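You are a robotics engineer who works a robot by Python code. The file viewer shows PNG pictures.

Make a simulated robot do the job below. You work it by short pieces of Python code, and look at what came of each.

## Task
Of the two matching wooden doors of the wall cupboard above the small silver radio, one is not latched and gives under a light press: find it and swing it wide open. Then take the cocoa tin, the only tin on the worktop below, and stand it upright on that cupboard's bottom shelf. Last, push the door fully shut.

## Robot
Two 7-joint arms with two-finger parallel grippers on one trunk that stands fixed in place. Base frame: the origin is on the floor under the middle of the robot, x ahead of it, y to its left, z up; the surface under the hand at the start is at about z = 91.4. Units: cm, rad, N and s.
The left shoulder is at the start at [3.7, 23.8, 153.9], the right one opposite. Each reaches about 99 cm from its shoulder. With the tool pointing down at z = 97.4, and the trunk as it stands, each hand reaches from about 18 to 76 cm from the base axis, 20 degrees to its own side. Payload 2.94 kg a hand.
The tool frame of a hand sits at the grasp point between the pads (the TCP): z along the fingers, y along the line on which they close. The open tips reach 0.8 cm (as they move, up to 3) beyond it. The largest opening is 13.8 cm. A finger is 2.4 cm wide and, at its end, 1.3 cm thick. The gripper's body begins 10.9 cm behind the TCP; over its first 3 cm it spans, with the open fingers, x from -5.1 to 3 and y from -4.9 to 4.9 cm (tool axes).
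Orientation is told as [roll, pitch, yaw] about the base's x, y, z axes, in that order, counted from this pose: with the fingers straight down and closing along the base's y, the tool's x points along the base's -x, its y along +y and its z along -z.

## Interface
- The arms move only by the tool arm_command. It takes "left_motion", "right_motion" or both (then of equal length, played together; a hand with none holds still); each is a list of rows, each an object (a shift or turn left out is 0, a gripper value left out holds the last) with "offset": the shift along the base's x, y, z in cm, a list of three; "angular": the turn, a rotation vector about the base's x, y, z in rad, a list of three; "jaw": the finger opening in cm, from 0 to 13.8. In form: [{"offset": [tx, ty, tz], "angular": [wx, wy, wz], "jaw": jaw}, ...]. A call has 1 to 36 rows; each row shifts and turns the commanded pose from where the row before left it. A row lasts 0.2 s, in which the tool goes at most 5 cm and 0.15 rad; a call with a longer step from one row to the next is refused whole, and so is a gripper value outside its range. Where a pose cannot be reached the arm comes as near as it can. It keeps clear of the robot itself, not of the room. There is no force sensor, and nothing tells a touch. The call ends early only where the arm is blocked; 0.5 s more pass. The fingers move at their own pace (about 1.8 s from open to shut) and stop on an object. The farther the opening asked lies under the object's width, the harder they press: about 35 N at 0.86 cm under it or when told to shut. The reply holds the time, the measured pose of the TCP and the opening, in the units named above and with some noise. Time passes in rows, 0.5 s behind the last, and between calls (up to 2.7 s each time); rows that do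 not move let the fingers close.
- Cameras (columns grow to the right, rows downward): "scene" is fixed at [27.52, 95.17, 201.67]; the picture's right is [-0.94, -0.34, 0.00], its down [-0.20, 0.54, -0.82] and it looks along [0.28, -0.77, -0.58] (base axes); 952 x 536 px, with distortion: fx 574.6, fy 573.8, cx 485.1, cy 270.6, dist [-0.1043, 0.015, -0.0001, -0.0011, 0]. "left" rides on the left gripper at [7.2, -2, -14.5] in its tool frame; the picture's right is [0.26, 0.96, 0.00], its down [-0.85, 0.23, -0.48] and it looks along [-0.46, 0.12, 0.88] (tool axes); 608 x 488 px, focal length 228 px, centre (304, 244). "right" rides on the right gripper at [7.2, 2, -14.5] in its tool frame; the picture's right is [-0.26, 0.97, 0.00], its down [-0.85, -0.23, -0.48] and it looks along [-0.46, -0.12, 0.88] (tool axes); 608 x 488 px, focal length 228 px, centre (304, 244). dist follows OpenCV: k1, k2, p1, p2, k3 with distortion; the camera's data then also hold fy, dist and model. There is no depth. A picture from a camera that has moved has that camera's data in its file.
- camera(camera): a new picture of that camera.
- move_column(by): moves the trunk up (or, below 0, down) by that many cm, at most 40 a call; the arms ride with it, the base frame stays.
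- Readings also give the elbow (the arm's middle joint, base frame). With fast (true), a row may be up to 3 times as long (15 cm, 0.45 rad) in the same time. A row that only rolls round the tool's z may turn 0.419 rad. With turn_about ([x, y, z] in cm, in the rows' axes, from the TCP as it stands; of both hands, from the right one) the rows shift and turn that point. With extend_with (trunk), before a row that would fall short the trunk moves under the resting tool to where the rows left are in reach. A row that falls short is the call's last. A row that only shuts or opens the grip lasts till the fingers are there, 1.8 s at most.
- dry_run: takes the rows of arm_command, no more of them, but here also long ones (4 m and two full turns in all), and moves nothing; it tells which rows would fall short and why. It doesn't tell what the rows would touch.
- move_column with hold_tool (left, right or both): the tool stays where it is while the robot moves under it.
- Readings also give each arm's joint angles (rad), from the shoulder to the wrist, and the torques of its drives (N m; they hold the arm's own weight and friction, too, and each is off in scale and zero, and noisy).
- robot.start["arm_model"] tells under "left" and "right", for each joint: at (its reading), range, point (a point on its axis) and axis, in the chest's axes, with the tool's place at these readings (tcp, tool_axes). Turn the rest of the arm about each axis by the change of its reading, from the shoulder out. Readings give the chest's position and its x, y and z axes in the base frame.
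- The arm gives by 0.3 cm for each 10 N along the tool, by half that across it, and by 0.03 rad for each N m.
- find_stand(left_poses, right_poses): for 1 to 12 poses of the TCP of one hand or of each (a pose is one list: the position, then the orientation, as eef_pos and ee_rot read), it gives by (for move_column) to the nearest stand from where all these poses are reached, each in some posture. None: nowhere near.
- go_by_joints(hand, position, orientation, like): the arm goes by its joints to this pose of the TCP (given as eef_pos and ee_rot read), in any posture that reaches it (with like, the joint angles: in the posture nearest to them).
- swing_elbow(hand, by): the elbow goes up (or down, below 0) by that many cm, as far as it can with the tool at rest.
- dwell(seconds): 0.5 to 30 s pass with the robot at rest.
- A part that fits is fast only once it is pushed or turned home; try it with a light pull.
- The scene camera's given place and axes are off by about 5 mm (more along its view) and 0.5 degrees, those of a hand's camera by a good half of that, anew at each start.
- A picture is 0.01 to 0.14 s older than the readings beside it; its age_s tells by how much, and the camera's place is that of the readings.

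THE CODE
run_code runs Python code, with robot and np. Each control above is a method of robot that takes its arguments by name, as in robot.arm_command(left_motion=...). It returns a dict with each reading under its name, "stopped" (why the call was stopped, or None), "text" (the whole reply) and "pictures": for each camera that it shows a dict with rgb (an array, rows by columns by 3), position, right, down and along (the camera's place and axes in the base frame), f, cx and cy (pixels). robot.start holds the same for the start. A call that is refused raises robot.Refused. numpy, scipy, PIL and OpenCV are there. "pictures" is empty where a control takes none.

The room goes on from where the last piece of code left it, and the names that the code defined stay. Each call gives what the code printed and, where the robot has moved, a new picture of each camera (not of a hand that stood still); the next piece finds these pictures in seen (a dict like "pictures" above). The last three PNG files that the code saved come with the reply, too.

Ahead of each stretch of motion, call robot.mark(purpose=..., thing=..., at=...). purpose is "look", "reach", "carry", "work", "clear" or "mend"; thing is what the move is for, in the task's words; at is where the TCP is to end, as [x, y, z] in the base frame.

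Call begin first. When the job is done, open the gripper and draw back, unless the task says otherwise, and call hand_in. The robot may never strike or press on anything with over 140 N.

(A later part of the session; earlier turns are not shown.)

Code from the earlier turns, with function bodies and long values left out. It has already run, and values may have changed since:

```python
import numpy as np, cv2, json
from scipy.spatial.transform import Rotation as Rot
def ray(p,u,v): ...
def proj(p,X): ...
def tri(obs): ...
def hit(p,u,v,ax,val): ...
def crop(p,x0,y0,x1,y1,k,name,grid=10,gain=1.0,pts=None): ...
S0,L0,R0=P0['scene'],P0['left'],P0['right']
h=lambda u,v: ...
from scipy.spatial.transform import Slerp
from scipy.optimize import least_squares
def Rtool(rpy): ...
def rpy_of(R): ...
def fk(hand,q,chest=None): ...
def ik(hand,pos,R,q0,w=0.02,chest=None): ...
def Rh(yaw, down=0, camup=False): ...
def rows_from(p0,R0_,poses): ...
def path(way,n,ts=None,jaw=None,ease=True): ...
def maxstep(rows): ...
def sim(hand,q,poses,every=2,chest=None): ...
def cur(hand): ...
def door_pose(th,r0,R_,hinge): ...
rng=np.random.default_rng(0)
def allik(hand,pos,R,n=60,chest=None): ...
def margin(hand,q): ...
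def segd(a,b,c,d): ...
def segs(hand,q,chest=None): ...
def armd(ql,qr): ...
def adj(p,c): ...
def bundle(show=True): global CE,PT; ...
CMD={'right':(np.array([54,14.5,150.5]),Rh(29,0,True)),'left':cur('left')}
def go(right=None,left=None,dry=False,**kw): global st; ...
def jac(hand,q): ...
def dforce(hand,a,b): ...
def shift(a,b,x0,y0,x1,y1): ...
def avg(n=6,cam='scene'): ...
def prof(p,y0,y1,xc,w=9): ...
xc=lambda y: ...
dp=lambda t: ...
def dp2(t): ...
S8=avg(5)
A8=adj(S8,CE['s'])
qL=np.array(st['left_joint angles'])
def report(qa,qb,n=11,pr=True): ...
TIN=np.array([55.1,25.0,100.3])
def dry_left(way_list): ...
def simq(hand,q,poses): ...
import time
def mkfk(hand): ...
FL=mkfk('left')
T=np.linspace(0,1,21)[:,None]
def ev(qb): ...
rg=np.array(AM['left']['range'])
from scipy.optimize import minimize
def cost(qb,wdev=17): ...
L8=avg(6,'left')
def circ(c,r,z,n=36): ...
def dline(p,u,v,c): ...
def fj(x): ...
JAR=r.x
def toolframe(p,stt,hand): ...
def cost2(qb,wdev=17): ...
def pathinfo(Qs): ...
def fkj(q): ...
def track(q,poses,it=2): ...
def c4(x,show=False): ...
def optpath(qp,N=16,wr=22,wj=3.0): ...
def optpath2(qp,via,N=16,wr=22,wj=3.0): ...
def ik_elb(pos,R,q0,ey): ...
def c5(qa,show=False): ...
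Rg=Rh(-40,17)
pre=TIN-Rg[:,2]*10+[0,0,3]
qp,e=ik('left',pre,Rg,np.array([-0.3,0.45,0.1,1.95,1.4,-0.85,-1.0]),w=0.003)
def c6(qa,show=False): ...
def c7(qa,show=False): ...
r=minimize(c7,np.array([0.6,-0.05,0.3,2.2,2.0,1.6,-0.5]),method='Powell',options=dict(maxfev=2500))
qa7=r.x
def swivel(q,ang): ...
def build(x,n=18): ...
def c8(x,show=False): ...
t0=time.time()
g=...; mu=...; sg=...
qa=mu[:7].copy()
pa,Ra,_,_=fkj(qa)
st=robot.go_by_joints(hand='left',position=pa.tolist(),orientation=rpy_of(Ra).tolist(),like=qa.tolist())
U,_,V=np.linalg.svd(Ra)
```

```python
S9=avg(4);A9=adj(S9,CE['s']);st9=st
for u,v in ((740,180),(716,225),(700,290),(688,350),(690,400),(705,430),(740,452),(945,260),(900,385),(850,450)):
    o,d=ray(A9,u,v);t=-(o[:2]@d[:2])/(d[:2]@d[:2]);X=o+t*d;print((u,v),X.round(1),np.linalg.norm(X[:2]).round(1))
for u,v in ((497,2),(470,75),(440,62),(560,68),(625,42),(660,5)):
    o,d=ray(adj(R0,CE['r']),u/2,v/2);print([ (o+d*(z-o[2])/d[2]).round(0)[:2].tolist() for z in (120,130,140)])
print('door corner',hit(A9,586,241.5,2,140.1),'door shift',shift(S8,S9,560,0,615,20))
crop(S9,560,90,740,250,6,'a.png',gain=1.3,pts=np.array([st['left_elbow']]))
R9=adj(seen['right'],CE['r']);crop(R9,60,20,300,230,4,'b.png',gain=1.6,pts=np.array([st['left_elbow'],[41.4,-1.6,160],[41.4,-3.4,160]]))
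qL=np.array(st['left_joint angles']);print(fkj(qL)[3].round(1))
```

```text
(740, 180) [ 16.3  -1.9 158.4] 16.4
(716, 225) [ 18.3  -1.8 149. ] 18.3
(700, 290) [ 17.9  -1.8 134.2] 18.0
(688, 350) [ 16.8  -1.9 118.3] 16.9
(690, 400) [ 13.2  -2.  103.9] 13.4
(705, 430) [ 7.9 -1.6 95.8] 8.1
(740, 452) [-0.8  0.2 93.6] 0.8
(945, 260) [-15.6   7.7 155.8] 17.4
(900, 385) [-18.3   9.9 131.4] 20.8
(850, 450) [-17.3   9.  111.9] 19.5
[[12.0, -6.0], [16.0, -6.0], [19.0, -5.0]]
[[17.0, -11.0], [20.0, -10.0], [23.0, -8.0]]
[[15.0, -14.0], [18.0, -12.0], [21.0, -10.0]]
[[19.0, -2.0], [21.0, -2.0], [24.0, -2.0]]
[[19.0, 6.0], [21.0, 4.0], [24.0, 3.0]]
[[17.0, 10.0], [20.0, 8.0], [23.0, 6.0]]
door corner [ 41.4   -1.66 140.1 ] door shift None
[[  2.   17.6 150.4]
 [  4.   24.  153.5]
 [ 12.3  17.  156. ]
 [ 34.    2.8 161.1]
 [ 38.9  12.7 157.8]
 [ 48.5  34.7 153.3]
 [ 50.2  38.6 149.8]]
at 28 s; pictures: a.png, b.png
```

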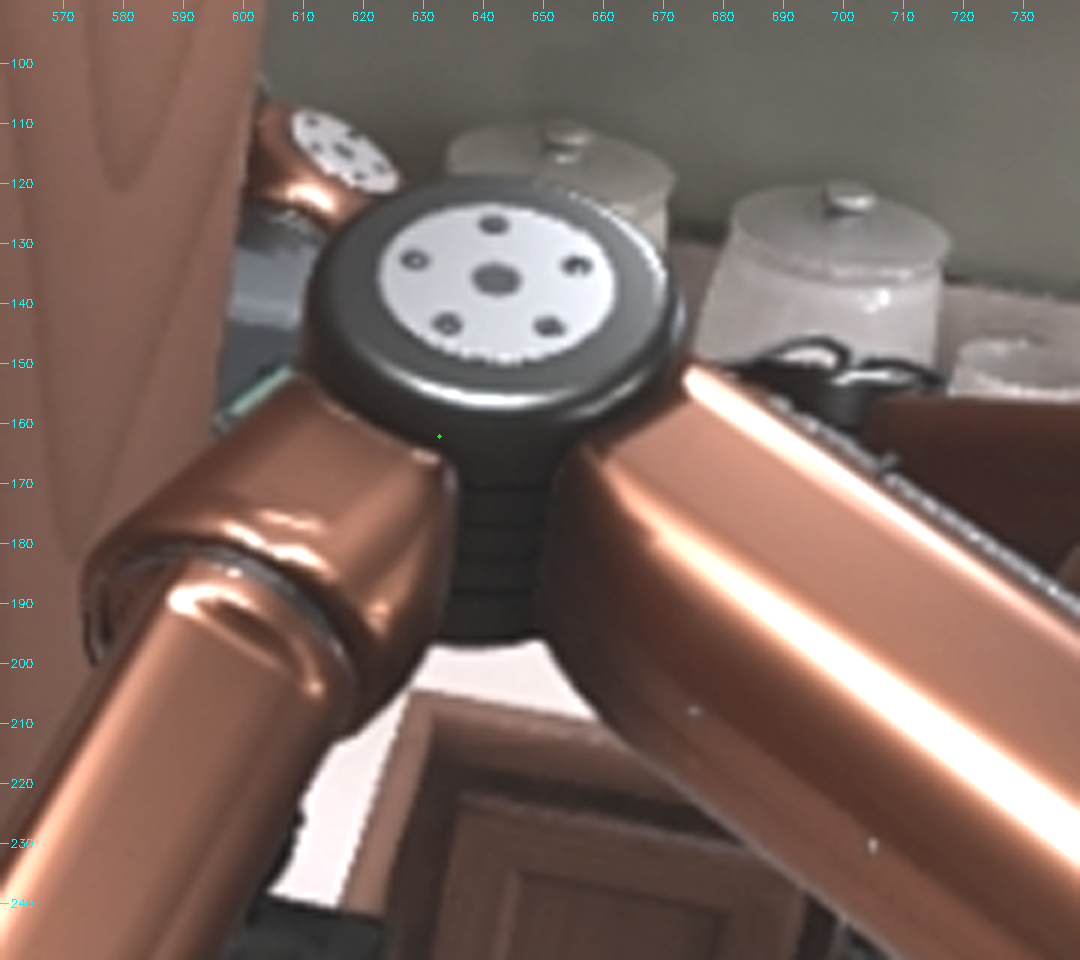

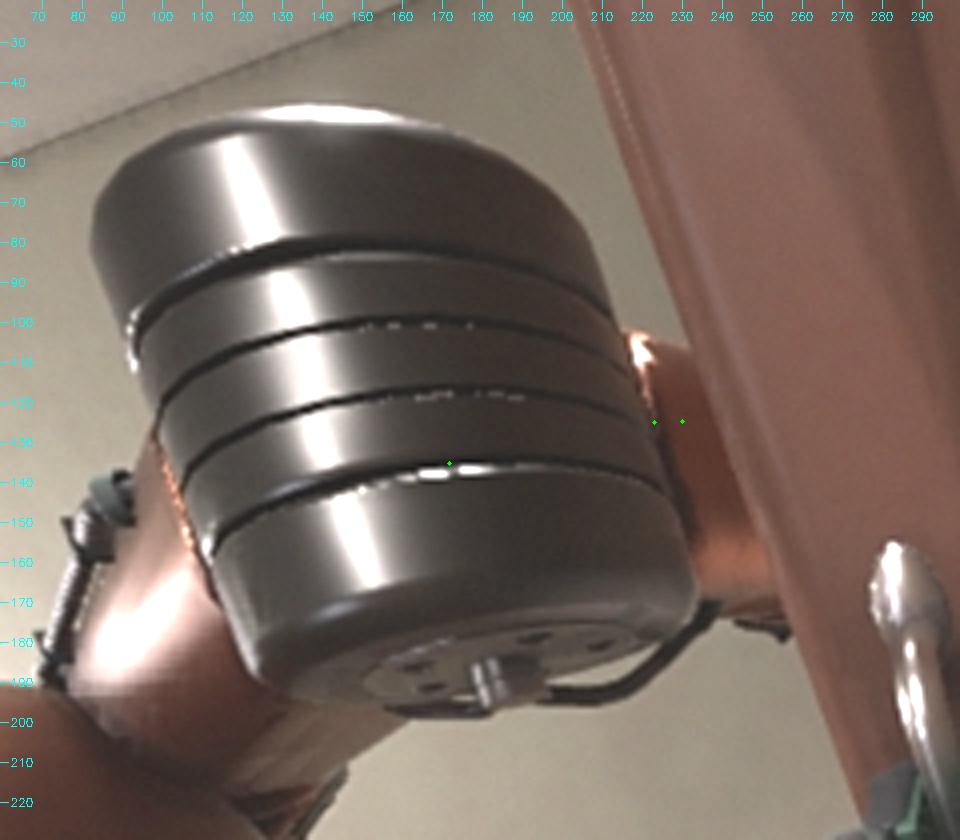

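```python
def clear(P):
    # clearances of upper arm / elbow / forearm to the trunk and to the open door
    t=np.linspace(0.3,1,8)[None,:,None]
    up=P[:,1][:,None]+(P[:,3]-P[:,1])[:,None]*t
    fo=P[:,3][:,None]+(P[:,5]-P[:,3])[:,None]*np.linspace(0,1,8)[None,:,None]
    A=np.concatenate([up,fo],1);rad=np.r_[[4.5]*7,6.5,6.5,[4.8]*6,5.5]
    rr=np.linalg.norm(A[...,:2],axis=2);dz=np.maximum(0,np.maximum(A[...,2]-150,122-A[...,2]))
    dt=np.hypot(np.maximum(rr-9.5,0),dz)-10-rad
    dd=np.sqrt(np.maximum(41.6-A[...,0],0)**2+(A[...,1]+1.6)**2+np.maximum(140-A[...,2],0)**2)-rad
    return dt.min(1),dd.min(1)
p9,R9_,_,P9=fkj(qL);print(clear(P9[None]))
for yy in (0,8,16,24):
    q=track(qL,[(p9+[0,yy*k/6,0],R9_) for k in range(1,7)])[-1];line=[]
    for a in np.arange(0,-2.6,-0.4):
        qq=swivel(q,a) if a else q;P=fkj(qq)[3];c=clear(P[None]);line.append((P[3].round(0).tolist(),round(qq[1],2),c[0][0].round(1),c[1][0].round(1)))
    print(yy);[print('   ',l) for l in line]
```

```text
(array([-0.79878066]), array([2.26578861]))
0
    ([34.0, 3.0, 161.0], np.float64(-0.26), np.float64(-0.8), np.float64(2.3))
    ([34.0, 2.0, 155.0], np.float64(-0.36), np.float64(-1.6), np.float64(1.6))
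    ([34.0, 2.0, 149.0], np.float64(-0.42), np.float64(-1.9), np.float64(1.7))
    ([34.0, 4.0, 143.0], np.float64(-0.43), np.float64(-1.6), np.float64(2.6))
    ([34.0, 6.0, 138.0], np.float64(-0.4), np.float64(-1.0), np.float64(4.9))
    ([33.0, 10.0, 133.0], np.float64(-0.33), np.float64(-0.2), np.float64(9.6))
    ([32.0, 15.0, 129.0], np.float64(-0.22), np.float64(0.9), np.float64(15.6))
8
    ([38.0, 9.0, 159.0], np.float64(-0.11), np.float64(1.1), np.float64(4.7))
    ([38.0, 8.0, 153.0], np.float64(-0.19), np.float64(0.5), np.float64(4.0))
    ([38.0, 9.0, 147.0], np.float64(-0.23), np.float64(0.4), np.float64(4.8))
    ([37.0, 11.0, 140.0], np.float64(-0.23), np.float64(0.9), np.float64(7.0))
    ([36.0, 15.0, 135.0], np.float64(-0.18), np.float64(1.5), np.float64(11.4))
    ([34.0, 19.0, 130.0], np.float64(-0.08), np.float64(2.5), np.float64(17.7))
    ([32.0, 25.0, 127.0], np.float64(0.05), np.float64(3.6), np.float64(24.5))
16
    ([40.0, 16.0, 159.0], np.float64(0.07), np.float64(3.1), np.float64(11.3))
    ([41.0, 16.0, 152.0], np.float64(-0.0), np.float64(2.7), np.float64(10.8))
    ([40.0, 17.0, 145.0], np.float64(-0.04), np.float64(2.7), np.float64(11.9))
    ([39.0, 19.0, 139.0], np.float64(-0.02), np.float64(3.2), np.float64(14.7))
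    ([37.0, 23.0, 133.0], np.float64(0.04), np.float64(3.9), np.float64(19.7))
    ([34.0, 28.0, 129.0], np.float64(0.15), np.float64(4.8), np.float64(26.1))
    ([31.0, 34.0, 127.0], np.float64(0.28), np.float64(5.9), np.float64(32.7))
24
    ([41.0, 24.0, 158.0], np.float64(0.26), np.float64(5.1), np.float64(19.0))
    ([42.0, 24.0, 151.0], np.float64(0.19), np.float64(4.8), np.float64(18.7))
    ([41.0, 25.0, 145.0], np.float64(0.17), np.float64(4.9), np.float64(19.9))
    ([39.0, 28.0, 138.0], np.float64(0.19), np.float64(5.3), np.float64(22.8))
    ([36.0, 32.0, 134.0], np.float64(0.25), np.float64(6.0), np.float64(27.7))
    ([33.0, 36.0, 130.0], np.float64(0.36), np.float64(6.8), np.float64(33.7))
    ([29.0, 42.0, 129.0], np.float64(0.49), np.float64(7.8), np.float64(38.6))
at 28 s; pictures: none, as the robot has not moved
```

```python
def Ry(y,p,r): return Rh(y,p)@Rot.from_euler('z',r,degrees=True).as_matrix()
def ypr(R):
    y=np.degrees(np.arctan2(R[1,2],R[0,2]));p=-np.degrees(np.arcsin(R[2,2]));return np.round([y,p,np.degrees(Rot.from_matrix(Rh(y,p).T@R).as_rotvec()[2])],0)
print(ypr(R9_))
def build2(x,n=22):
    return path([(p9,R9_),(x[0:3],Ry(*x[3:6])),(x[6:9],Ry(*x[9:12])),(pre,Rg)],n,ease=False)
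def c9(x,show=False,q0=None):
    ps=build2(x);Qs=np.r_[[qL],track(qL if q0 is None else q0,ps)];L,rot,tips,p,R,P=pathinfo(Qs);hi=tips[:,2]>122
    sw=np.arccos(np.clip((R[1:,:,2]*R[:-1,:,2]).sum(1),-1,1)).sum()
    m=np.minimum(Qs[2:]-rg[:,0],rg[:,1]-Qs[2:]);dt,dd=clear(P[2:]);spin=np.abs(np.diff(Qs[:,4])).sum()
    c=L+18*sw+8*rot+8*spin+2*max(0,tips[hi,0].max()-65)**2+400*np.sum(np.maximum(0,0.2-m.min(0)))+10*max(0,0.5-dt.min())**2+5*max(0,3.5-dd.min())**2+100*max(0,Qs[-1,5]+0.6)+60*max(0,Qs[-1,2]-0.6)+2*np.sum(np.maximum(0,110-p[:-4,2])**2)
    if show:
        print('cost',round(c),'L',round(L),'swing',round(sw,2),'rot',round(rot,2),'maxx',tips[hi,0].max().round(1),dt.min().round(1),dd.min().round(1),x.round(0))
        for i in range(0,len(Qs),2): print('  ',i,p[i].round(0),ypr(R[i]),P[i,3].round(0),Qs[i].round(2))
    return c
def cma(f,mu,sg,tmax,n=50):
    t0=time.time();mu=np.array(mu,float);sg=np.array(sg,float)
    while time.time()-t0<tmax:
        X=mu+sg*rng.normal(size=(n,len(mu)));C=np.array([f(x) for x in X]);el=X[np.argsort(C)[:n//5]]
        sg=0.75*sg+0.25*np.sqrt(((el-mu)**2).mean(0))*1.05;mu=el.mean(0)
    return mu,sg
r0=ypr(R9_)[2]
mu2,sg2=cma(c9,[55,66,138,70,-10,r0,55,55,128,10,-25,r0/2],[4,8,8,20,20,25]*2,50)
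c9(mu2,True)
```

```text
[  67.   38. -162.]
cost 165 L 70 swing 3.09 rot 3.84 maxx 63.9 1.2 6.9 [  56.   73.  124.   84.   13. -128.   54.   65.  122.  -11.   -9.  -23.]
   0 [ 56.  53. 137.] [  67.   38. -162.] [ 34.   3. 161.] [ 2.06 -0.26  2.34  2.14  1.98  0.4  -0.9 ]
   2 [ 56.  67. 128.] [  79.   26. -142.] [ 39.  12. 147.] [ 1.57 -0.15  2.16  1.84  2.2   0.2  -1.1 ]
   4 [ 56.  73. 124.] [  82.   11. -127.] [ 39.  17. 139.] [ 1.34 -0.08  2.13  1.61  2.11 -0.14 -1.11]
   6 [ 56.  72. 123.] [  72.   -4. -114.] [ 30.  17. 126.] [ 0.87 -0.18  1.61  1.63  2.11 -0.08 -0.94]
   8 [ 56.  72. 123.] [ 59. -15. -99.] [ 21.  22. 118.] [ 0.51 -0.11  1.26  1.62  2.11 -0.17 -0.85]
   10 [ 56.  71. 123.] [ 42. -23. -80.] [ 15.  27. 115.] [ 0.3   0.01  1.08  1.59  2.05 -0.36 -0.81]
   12 [ 55.  69. 123.] [ 22. -24. -60.] [ 10.  33. 115.] [ 0.17  0.15  1.    1.54  1.99 -0.59 -0.83]
   14 [ 55.  67. 122.] [  4. -19. -40.] [  7.  38. 116.] [ 0.08  0.3   0.93  1.51  1.94 -0.8  -0.88]
   16 [ 54.  65. 122.] [-11.  -9. -23.] [  5.  43. 118.] [ 0.02  0.45  0.84  1.5   1.87 -0.98 -0.94]
   18 [ 53.  59. 119.] [-22.  -2. -14.] [  3.  44. 118.] [-0.04  0.46  0.76  1.58  1.83 -1.1  -1.02]
   20 [ 50.  46. 113.] [-31.   7.  -6.] [ -1.  40. 116.] [-0.16  0.36  0.57  1.79  1.68 -1.1  -1.09]
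   22 [ 48.  31. 106.] [-40.  17.   0.] [ -5.  34. 115.] [-0.25  0.24  0.29  1.97  1.39 -1.06 -1.12]
at 28 s; pictures: none, as the robot has not moved
```

```python
Rs=Rh(-20,17)
def after():
    return [(TIN,Rg),([57,23,112],Rh(-36,17)),([60,19,130],Rh(-28,17)),([64,13,148],Rs),([70,9.3,151.5],Rs),([81,5.3,151.5],Rs)]
x=mu2
ps=path([CMD['left'],(x[0:3],Ry(*x[3:6])),(x[6:9],Ry(*x[9:12])),(pre,Rg)],33,ease=False)
print(maxstep(rows_from(*CMD['left'],ps)))
ps30=path([CMD['left'],(x[0:3],Ry(*x[3:6])),(x[6:9],Ry(*x[9:12])),(pre,Rg)],30,ease=False)
print(dry_left([ps30,after()]))
Qt=track(qL,ps30+path([(pre,Rg)]+after(),24,ease=False));P=FL(Qt)[2];dt,dd=clear(P)
for i in range(29,54,3): print(i,Qt[i].round(2),P[i,3].round(0),dt[i].round(1),dd[i].round(1))
for a in (-0.4,-0.2,0.2): print(a,track(swivel(qL,a),ps30)[-1].round(2))
```

```text
(np.float64(5.68), np.float64(0.127))
every row is in reach
29 [-0.22  0.16  0.36  1.97  1.34 -1.16 -1.14] [ -4.  32. 114.] 3.0 46.0
32 [-0.06  0.08  0.27  1.72  1.25 -1.04 -1.25] [  3.  29. 113.] 2.2 43.8
35 [-0.05  0.03  0.22  1.94  1.04 -1.06 -0.97] [  3.  27. 113.] 1.7 41.3
38 [ 0.02 -0.02  0.17  2.16  0.77 -1.16 -0.66] [  6.  25. 113.] 1.1 33.8
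41 [ 0.18 -0.08  0.11  2.29  0.51 -1.31 -0.42] [ 12.  22. 114.] 0.6 27.7
44 [ 0.41 -0.1   0.05  2.34  0.27 -1.49 -0.2 ] [ 20.  20. 117.] 0.8 23.0
47 [ 0.67 -0.11 -0.01  2.26  0.08 -1.62 -0.05] [ 27.  18. 123.] 1.0 17.9
50 [ 0.86 -0.11 -0.01  1.97  0.05 -1.51  0.01] [ 32.  16. 128.] 1.3 13.2
53 [ 1.01 -0.08  0.02  1.59  0.06 -1.26  0.04] [ 35.  16. 132.] 1.7 9.8
-0.4 [ 0.16 -0.28  0.95  1.96  1.01 -1.74 -1.36]
-0.2 [-0.1  -0.05  0.57  1.97  1.22 -1.4  -1.21]
0.2 [-0.26  0.27  0.26  1.97  1.41 -1.03 -1.11]
at 28 s; pictures: scene
```

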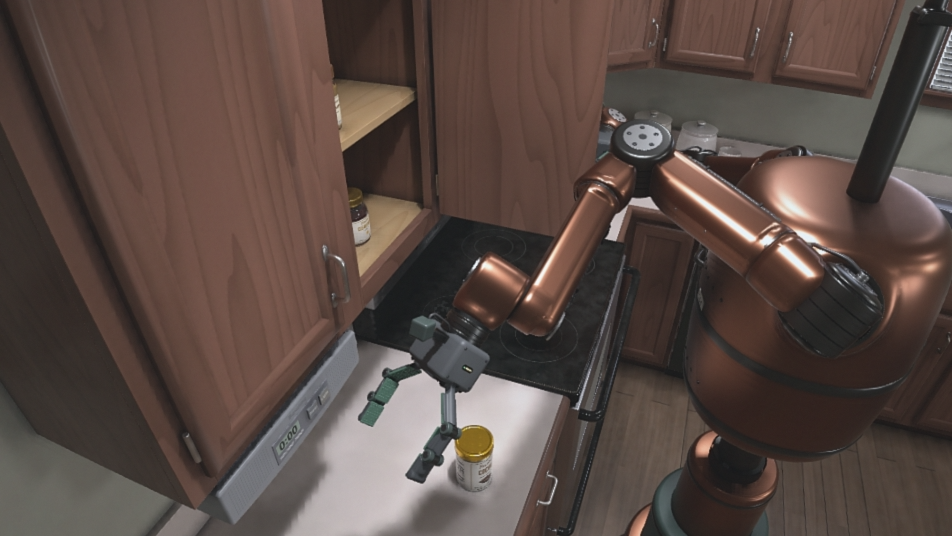

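```python
def flow(way,v=4.2,w=0.135,jaw=None,acc=2.0,n=None):
    d=path(way,400,ease=False);P=np.array([way[0][0]]+[a[0] for a in d],float);Rs_=Rot.from_matrix(np.array([way[0][1]]+[a[1] for a in d]))
    ds=np.maximum(np.linalg.norm(np.diff(P,axis=0),axis=1)/v,(Rs_[1:]*Rs_[:-1].inv()).magnitude()/w)+1e-9
    S=np.r_[0,np.cumsum(ds)];N=n or int(np.ceil(S[-1]+acc));a=min(acc/N,0.5);u=np.arange(1,N+1)/N;vv=1/(1-a)
    u=np.where(u<a,vv*u*u/(2*a),np.where(u>1-a,1-vv*(1-u)**2/(2*a),vv*(u-a/2)));ss=np.clip(u*S[-1],0,S[-1])
    pp=np.stack([np.interp(ss,S,P[:,i]) for i in range(3)],1);rr=Slerp(S,Rs_)(ss).as_matrix()
    return [(pp[i],rr[i],jaw) for i in range(N)]
psL=flow([CMD['left'],(x[0:3],Ry(*x[3:6])),(x[6:9],Ry(*x[9:12])),(pre,Rg)],v=4.5,w=0.143)
print(len(psL),maxstep(rows_from(*CMD['left'],psL)),track(qL,psL)[-1].round(2))
for probe in ([(np.array([52,8,104.]),Rh(-40,17))],[(np.array([50,20,112.]),Rh(-85,5))],after()[3:]):
    print(dry_left([psL,probe])[:230])
```

```text
34 (np.float64(4.39), np.float64(0.139)) [-0.21  0.15  0.37  1.97  1.34 -1.17 -1.14]
every row is in reach
every row is in reach
Traceback (most recent call last):
  File "code45", line 12, in <module>
    print(dry_left([psL,probe])[:230])
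          ~~~~~~~~^^^^^^^^^^^^^
  File "code25", line 7, in dry_left
    d=robot.dry_run(left_motion=rows_from(*CMD['left'],poses));return d['text']
Refused: the rows must be a list of 1 to 36 entries
at 28 s; pictures: scene
```

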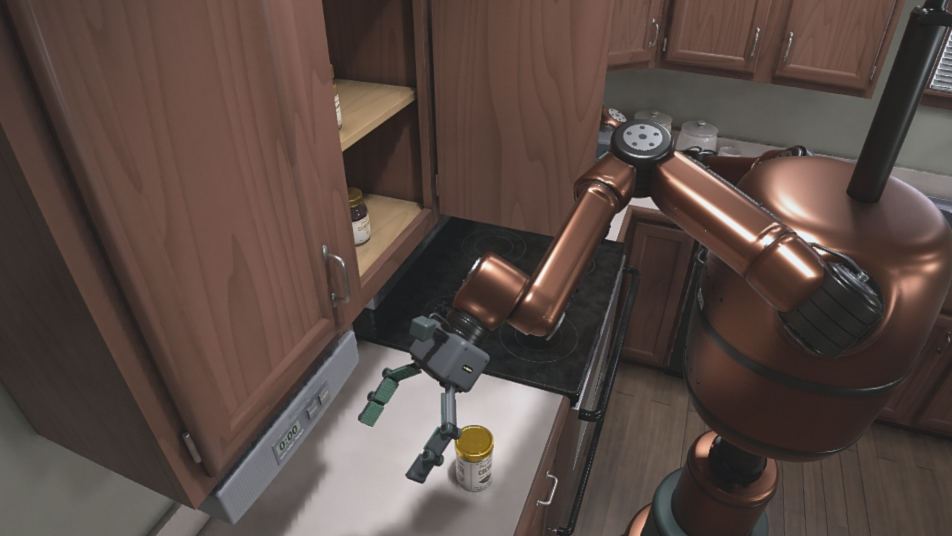

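```python
psR=[dp2(t) for t in np.interp(np.arange(1,len(psL)+1),[0,4,len(psL)],[90,92.2,92.2])]
robot.mark(purpose='reach',thing='cocoa tin',at=pre.round(1).tolist())
st10=go(left=psL,right=psR)
```

```text
right_motion 34 (np.float64(0.28), np.float64(0.01))
left_motion 34 (np.float64(4.39), np.float64(0.139))
right pos [ 44.8   -6.79 151.65] err [-0.07  0.72  0.05] [-0.007 -0.001  0.001] jaw 0.76 
 q [0.602, 0.991, -0.431, 1.932, -0.632, 0.899, -1.145] 
 tq [14.18, 14.87, 10.44, 2.3, 1.52, 1.14, -0.02] elb [22.52, -53.12, 135.91]
left pos [ 47.68  31.09 106.2 ] err [-0.09 -0.06 -0.02] [-0.001 -0.     0.002] jaw 13.8 
 q [-0.232, 0.176, 0.332, 1.977, 1.349, -1.121, -1.129] 
 tq [8.38, 5.09, 1.47, 11.81, 0.6, 0.51, 0.24] elb [-4.3, 32.38, 114.25]
t 35.8 stopped None chest [0.08, 0.41, 150.5]
at 36 s; pictures: scene, right, left
```

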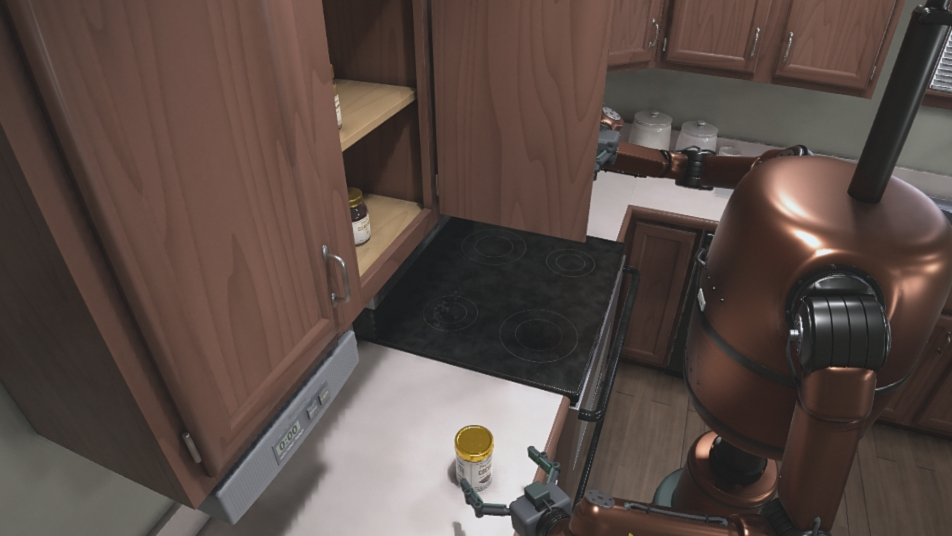

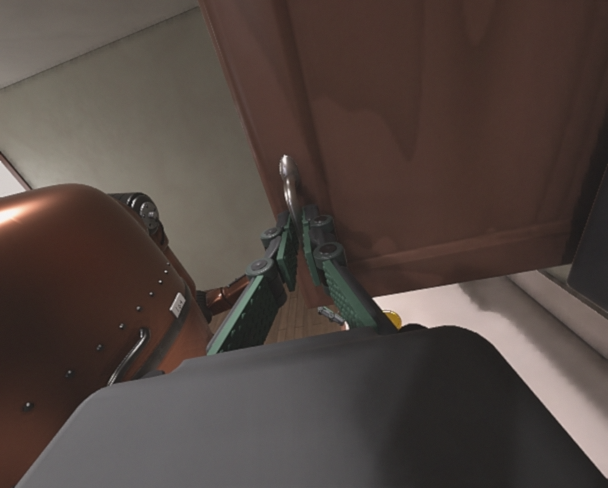

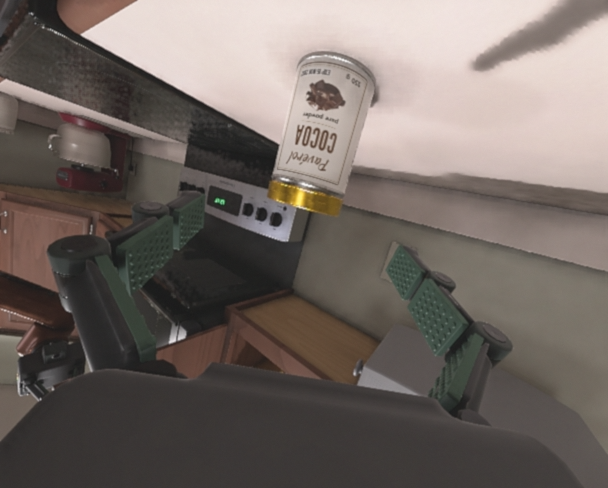

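```python
L10=seen['left'];S10=seen['scene'];AL=adj(L10,CE['l']);AS=adj(S10,CE['s'])
pts=np.r_[circ(TIN,3.9,91.4),circ(TIN,4.07,104.15),circ(TIN,4.07,101.9)]
crop(AL,250,35,400,230,5,'a.png',gain=1.2,pts=pts)
crop(AS,430,410,520,500,8,'b.png',gain=1.1,pts=pts)
```

```text
at 36 s; pictures: a.png, b.png
```

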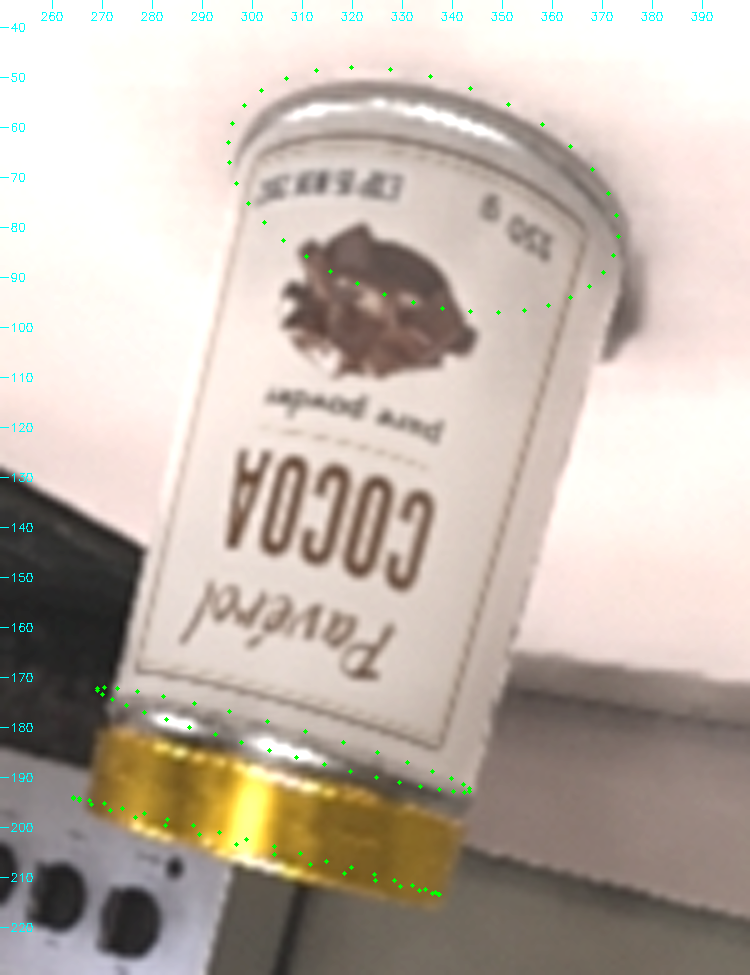

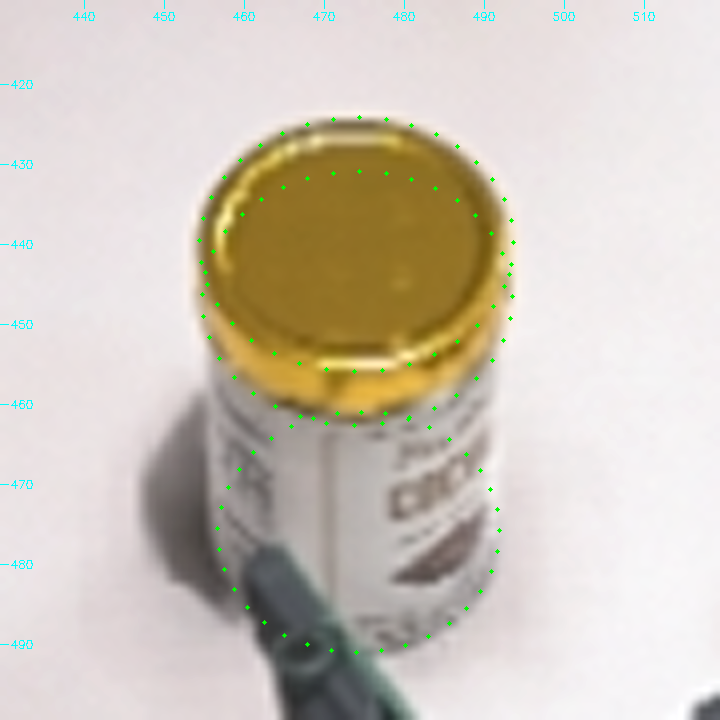

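```python
TC=np.array([55.3,25.05,100.8]);GT=TC-0.7*Rg[:,2]
psL=flow([CMD['left'],(GT,Rg)],v=2.2,acc=1.5,jaw=10.0)
psR=[dp2(t) for t in np.interp(np.arange(1,len(psL)+1),[0,2,len(psL)],[92.2,89.8,89.8])]
psL.append((GT,Rg,0.0));psR.append(psR[-1])
robot.mark(purpose='reach',thing='cocoa tin',at=GT.round(1).tolist())
st11=go(left=psL,right=psR)
```

```text
right_motion 8 (np.float64(0.61), np.float64(0.021))
left_motion 8 (np.float64(1.89), np.float64(0.0))
right pos [ 44.8   -6.54 151.72] err [ 0.14 -0.23  0.12] [-0.003  0.001 -0.005] jaw 0.76 
 q [0.588, 1.0, -0.431, 1.976, -0.661, 0.827, -1.115] 
 tq [15.42, 11.84, 7.6, 5.64, 0.5, 0.95, 0.01] elb [21.92, -53.77, 135.74]
left pos [ 54.78  25.36 100.96] err [-0.01 -0.12 -0.04] [-0.002  0.002  0.001] jaw 7.56 
 q [-0.072, 0.11, 0.237, 1.738, 1.258, -1.014, -1.218] 
 tq [16.52, 4.12, 1.1, 12.76, 1.06, 0.51, 0.23] elb [2.41, 29.92, 113.09]
t 39.6 stopped None chest [0.08, 0.1, 150.5]
at 40 s; pictures: scene, right, left
```

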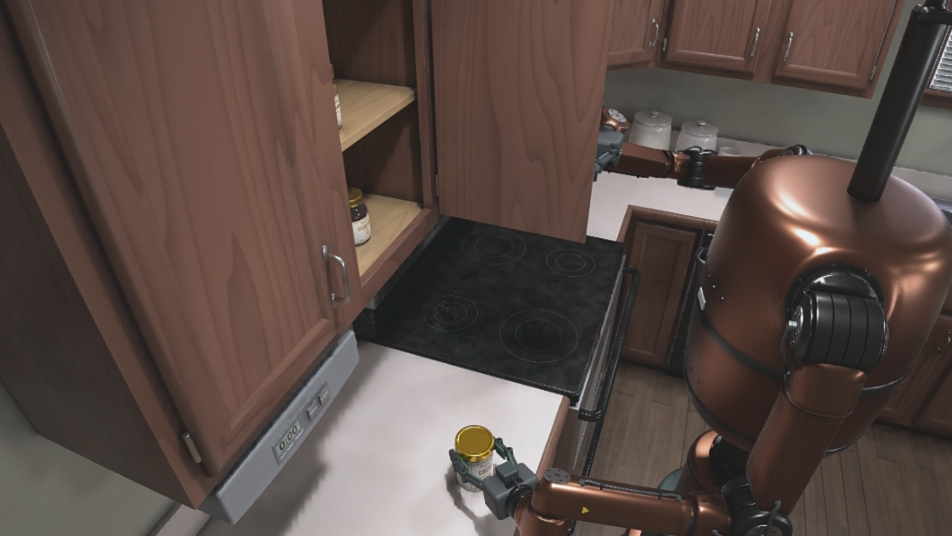

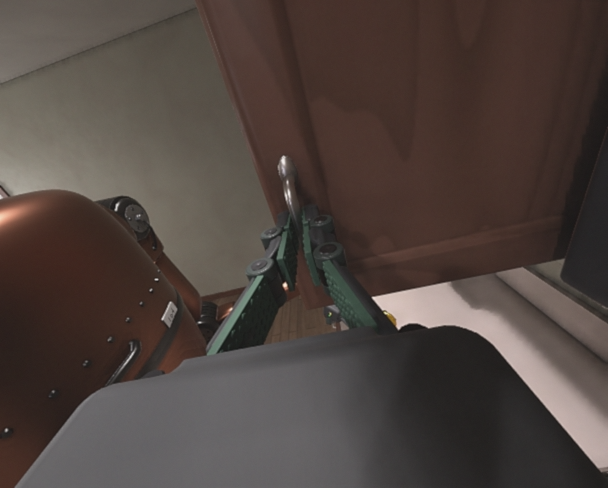

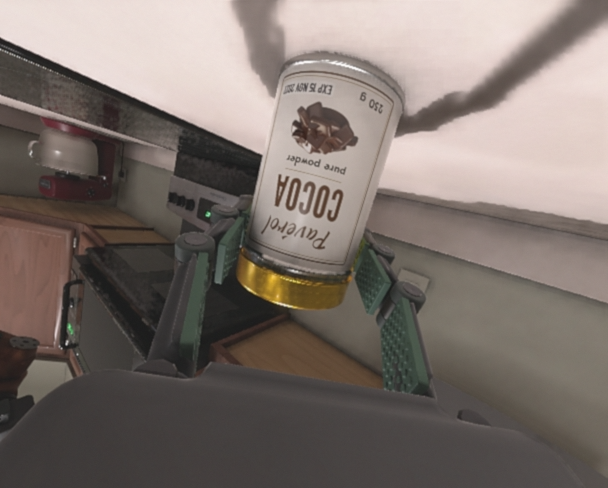

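```python
L11=seen['left']
PP=np.array([68.3,9.7,152.3])
psL=flow([CMD['left'],([55.8,24.6,108],Rh(-39,17)),([61.5,17.5,134],Rh(-30,17)),([65,12,148.5],Rh(-22,17)),(PP,Rs)],v=4.0,acc=3)
Qt=track(st['left_joint angles'],psL+flow([(PP,Rs),([80.6,5.3,151],Rs)]));P=FL(Qt)[2];dt,dd=clear(P);print(Qt[::3].round(2),dt.min(),dd.min())
d=go(left=psL+[([80.6,5.3,151],Rs)],dry=True)
if 'every row' in d['text']:
    robot.mark(purpose='carry',thing='cocoa tin',at=PP.tolist())
    st12=go(left=psL)
```

```text
[[-0.07  0.11  0.23  1.76  1.25 -1.02 -1.2 ]
 [-0.06  0.1   0.2   1.98  1.07 -1.06 -0.92]
 [ 0.05  0.05  0.15  2.18  0.8  -1.17 -0.6 ]
 [ 0.24  0.01  0.09  2.28  0.54 -1.33 -0.33]
 [ 0.5  -0.03  0.01  2.29  0.29 -1.51 -0.1 ]
 [ 0.78 -0.05 -0.05  2.15  0.1  -1.6   0.05]
 [ 0.84 -0.05 -0.05  2.05  0.08 -1.57  0.08]
 [ 0.94 -0.04 -0.04  1.74  0.08 -1.34  0.08]] 1.6533732972673114 9.818642118726787
left_motion 19 (np.float64(13.13), np.float64(0.034))
every row is in reach
left_motion 18 (np.float64(3.75), np.float64(0.034))
left pos [ 68.41   9.62 152.3 ] err [ 0.11 -0.08 -0.  ] [-0.001 -0.    -0.001] jaw 7.56 
 q [0.841, -0.063, -0.04, 2.08, 0.077, -1.592, 0.061] 
 tq [32.24, 0.3, -1.52, 7.92, -0.66, 1.89, 0.24] elb [31.8, 18.24, 127.04]
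t 44.3 stopped None chest [0.16, -0.08, 150.35]
at 44 s; pictures: scene, right, left
```

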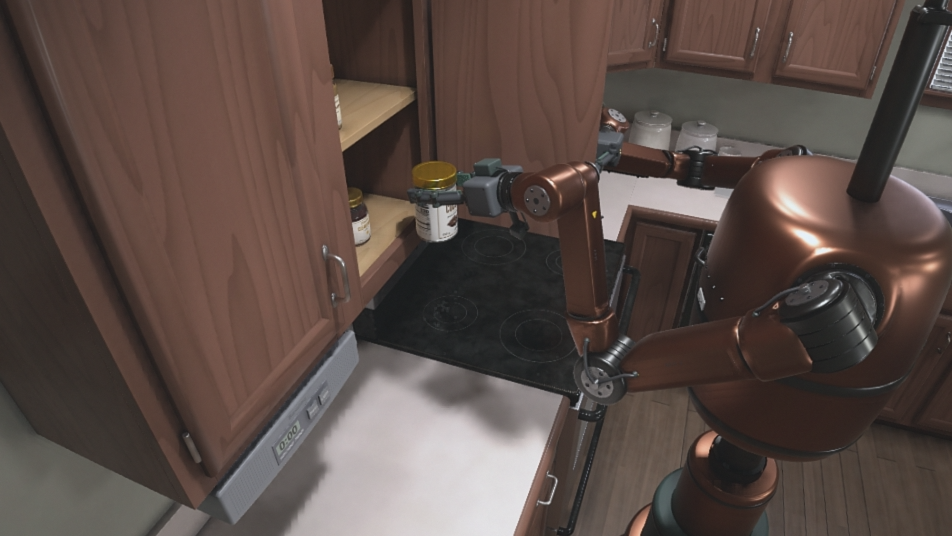

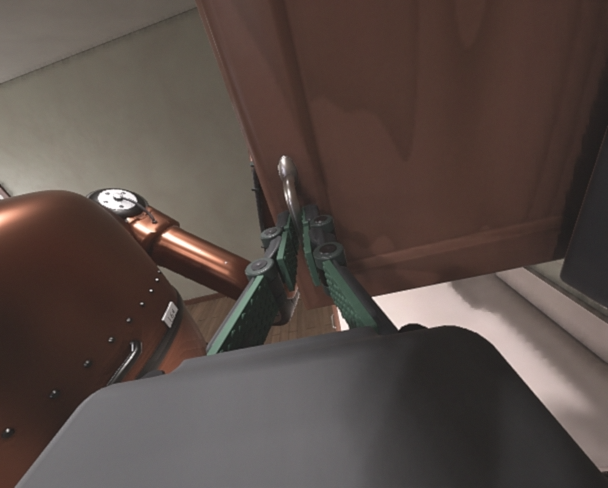

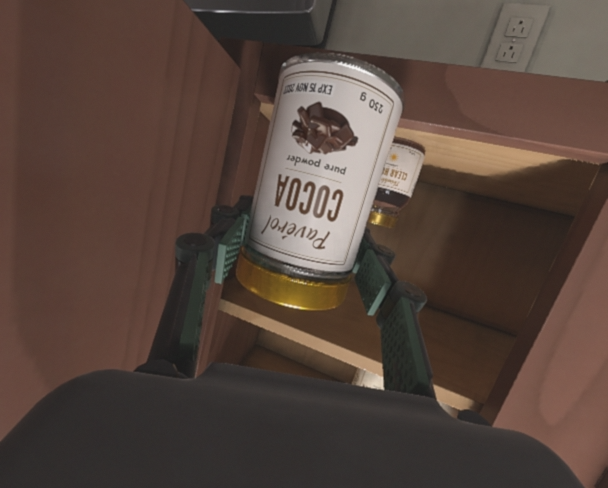

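```python
L12=avg(5,'left');S12=avg(4);AL=adj(L12,CE['l']);AS=adj(S12,CE['s'])
print('tin shift in hand',shift(L11,L12,285,80,380,260))
def line(a,b,n=14): return np.linspace(a,b,n)
pts=np.r_[circ(JAR[:2],JAR[2],JAR[3],24),circ(JAR[:2],2.6,150.5,24),line([74.55,-0.8,141.1],[74.6,28.35,141.1]),line([74.55,-0.8,141.1],[74.55,-0.8,165]),line([76.45,-0.8,141.1],[76.45,-0.8,165]),line([74.6,28.35,141.1],[74.6,28.35,165]),line([76.45,-0.8,141.1],[76.5,28.35,141.1])]
crop(AL,190,20,330,340,3,'a.png',gain=2.2,pts=pts,grid=20)
crop(AL,360,90,608,250,5,'b.png',gain=1.7,pts=pts)
tc=np.array(st['left_eef_pos'])+0.7*Rs[:,2];zb=st['left_eef_pos'][2]-9.56
crop(AS,340,140,500,290,6,'c.png',gain=1.3,pts=np.r_[circ(tc,3.88,zb,24),circ(tc,4.05,zb+12.9,24),pts])
```

```text
tin shift in hand [ 0.12 -0.04  0.86]
at 44 s; pictures: a.png, b.png, c.png
```

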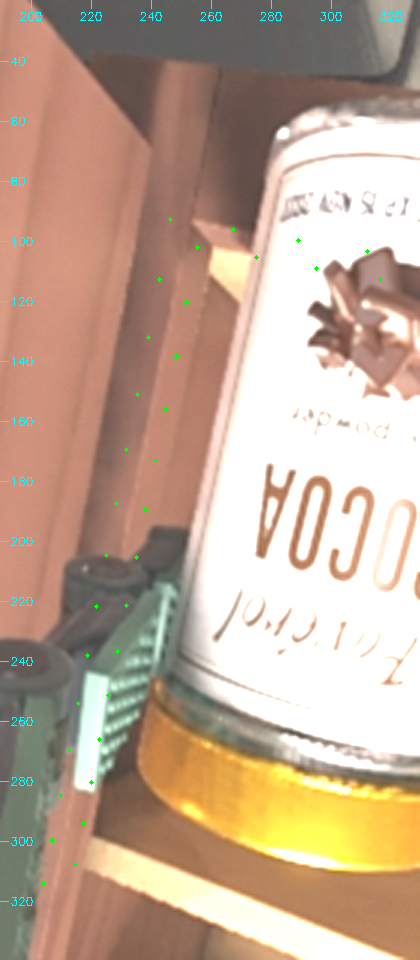

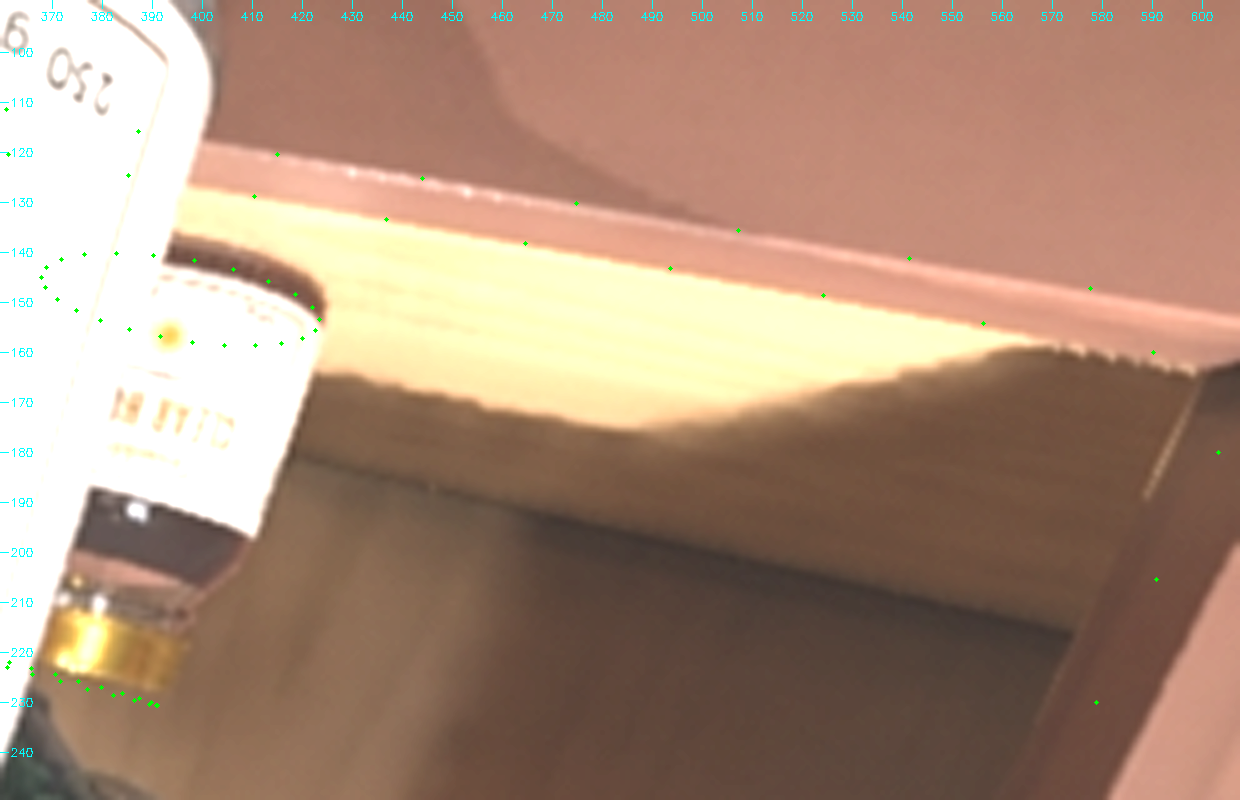

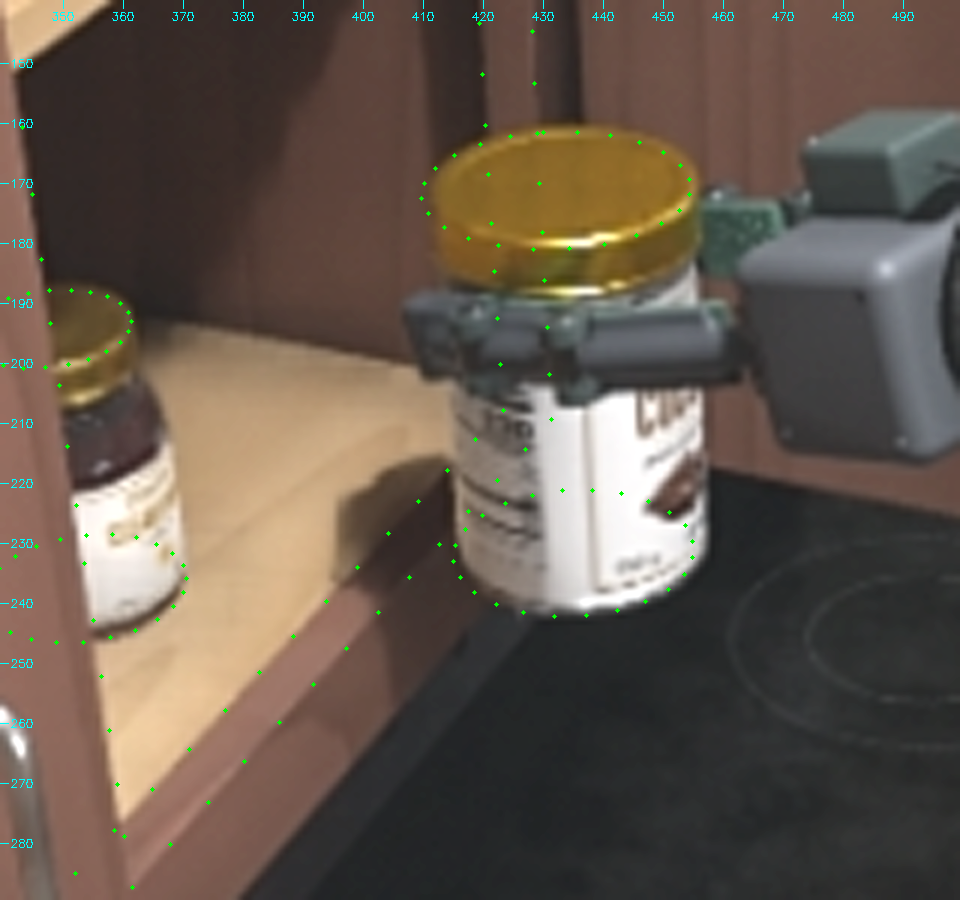

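```python
AL8=adj(L8,CE['l'])
def fj(x):
    c=x[:2];r=x[2];z=x[3];e=[]
    for p,pts,wt in ((AL8,[(150.5,277),(154,281),(156,285.5)],1),(A8,[(356,246.2),(360,245.5),(364,243.8),(368,240.3)],1),(AL,[(394,135.8),(405,137.8),(415,141),(421.5,144.5)],.4)):
        for u,v in pts:
            o,d=ray(p,u,v);X=o+d*(z-o[2])/d[2];e.append(wt*(np.linalg.norm(X[:2]-c)-r))
    for p,u,v in ((AL8,152,293),(AL8,142.3,303.7),(A8,368.6,217),(A8,370.3,232),(AL,424,157),(AL,411,197)): e.append(dline(p,u,v,c)-r)
    return np.array(e)/0.1
r=least_squares(fj,[84,15,3.2,141]);print(r.x.round(2),r.fun.round(1));JAR=r.x
print('lid top',hit(AL,380,224.5,0,JAR[0]-2.3),'lid radius',dline(AL,397,217,JAR[:2]))
print('frame',hit(AL,251,93,0,74.55),hit(AL,258,102,0,76.45),hit(AL,241,190,0,76.45))
print('back junction',hit(AL,420,182,2,JAR[3]),hit(AL,574,216,2,JAR[3]))
best=[]
for yaw in (-15,-20,-25,-30):
  for cx in (81.2,81.6,82.2):
    for cy in np.arange(3.5,7,0.1):
        a=np.array([np.cos(np.radians(yaw)),np.sin(np.radians(yaw))]);n=np.array([-a[1],a[0]]);c=np.array([cx,cy])
        prof=[(1.6,5.2),(0,5.25),(-1.2,5.3),(-2,5.95),(-2.8,5.3),(-5,5.4),(-5.8,6.05),(-6.6,5.4),(-11,4.9)]
        cj=min(np.linalg.norm(c+a*u+n*w-JAR[:2]) for u,w in prof)-2.7
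        cf=(c-np.array([76.45,-0.45]))@n-6.0
        best.append((round(min(cj,cf),2),yaw,cx,round(cy,1),round(cj,2),round(cf,2)))
best.sort(reverse=True);print(best[:5]);print([max(b for b in best if b[1]==y and b[2]==81.6) for y in (-15,-20,-25,-30)])
```

```text
[ 84.88  14.14   3.48 140.52] [-1.3 -1.  -0.1 -2.7 -1.5 -1.4 -2.1  2.9  3.1  2.9  2.5 -1.2 -1.8  0.8
  0.5  3.3  3.9]
lid top [ 82.58  15.33 150.09] lid radius 3.052849915136684
frame [ 74.55  -0.3  141.07] [ 76.45  -0.51 141.06] [ 76.45  -0.43 150.27]
back junction [103.12  21.44 140.52] [103.36  46.95 140.52]
[(np.float64(1.31), -20, 81.2, np.float64(5.6), np.float64(1.37), np.float64(1.31)), (np.float64(1.28), -20, 81.2, np.float64(5.7), np.float64(1.28), np.float64(1.4)), (np.float64(1.26), -20, 81.6, np.float64(5.4), np.float64(1.28), np.float64(1.26)), (np.float64(1.22), -20, 81.6, np.float64(5.5), np.float64(1.22), np.float64(1.35)), (np.float64(1.22), -20, 81.2, np.float64(5.5), np.float64(1.46), np.float64(1.22))]
[(np.float64(1.18), -15, 81.6, np.float64(5.6), np.float64(1.25), np.float64(1.18)), (np.float64(1.26), -20, 81.6, np.float64(5.4), np.float64(1.28), np.float64(1.26)), (np.float64(1.12), -25, 81.6, np.float64(5.0), np.float64(1.18), np.float64(1.12)), (np.float64(1.08), -30, 81.6, np.float64(4.8), np.float64(1.08), np.float64(1.12))]
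at 44 s; pictures: none, as the robot has not moved
```

```python
PL=np.array([80.85,5.62,150.05]);ah=np.array([np.cos(np.radians(-20)),np.sin(np.radians(-20)),0])
def at(back,z): p=PL-ah*back;p[2]=z;return (p,Rs,None)
psL=[at(12.4,152.3),at(10.3,152.2),at(7.7,152.1),at(5.1,152.0),at(2.8,151.9),at(1.1,151.8),at(0.25,151.5),at(0,151.0),at(0,150.55),at(0,150.25),at(0,150.05)]
robot.mark(purpose='carry',thing='cocoa tin',at=PL.tolist())
st13=go(left=psL)
L13=avg(4,'left');S13=avg(4);AL=adj(L13,CE['l']);AS=adj(S13,CE['s'])
print('tin shift in hand',shift(L12,L13,285,80,380,260))
crop(AL,170,10,520,330,3,'a.png',gain=1.8,grid=20)
crop(AS,330,130,470,270,7,'c.png',gain=1.3)
```

```text
left_motion 11 (np.float64(2.6), np.float64(0.0))
left pos [ 80.93   5.67 150.07] err [0.08 0.05 0.02] [-0.002 -0.    -0.003] jaw 7.56 
 q [0.97, -0.04, -0.03, 1.614, 0.091, -1.244, 0.072] 
 tq [38.49, 1.96, -0.7, 10.72, -1.18, 2.0, 0.25] elb [34.91, 17.65, 131.05]
t 46.9 stopped None chest [0.17, -0.09, 150.35]
tin shift in hand [0.07 0.16 0.84]
at 47 s; pictures: scene, left, a.png, c.png
```

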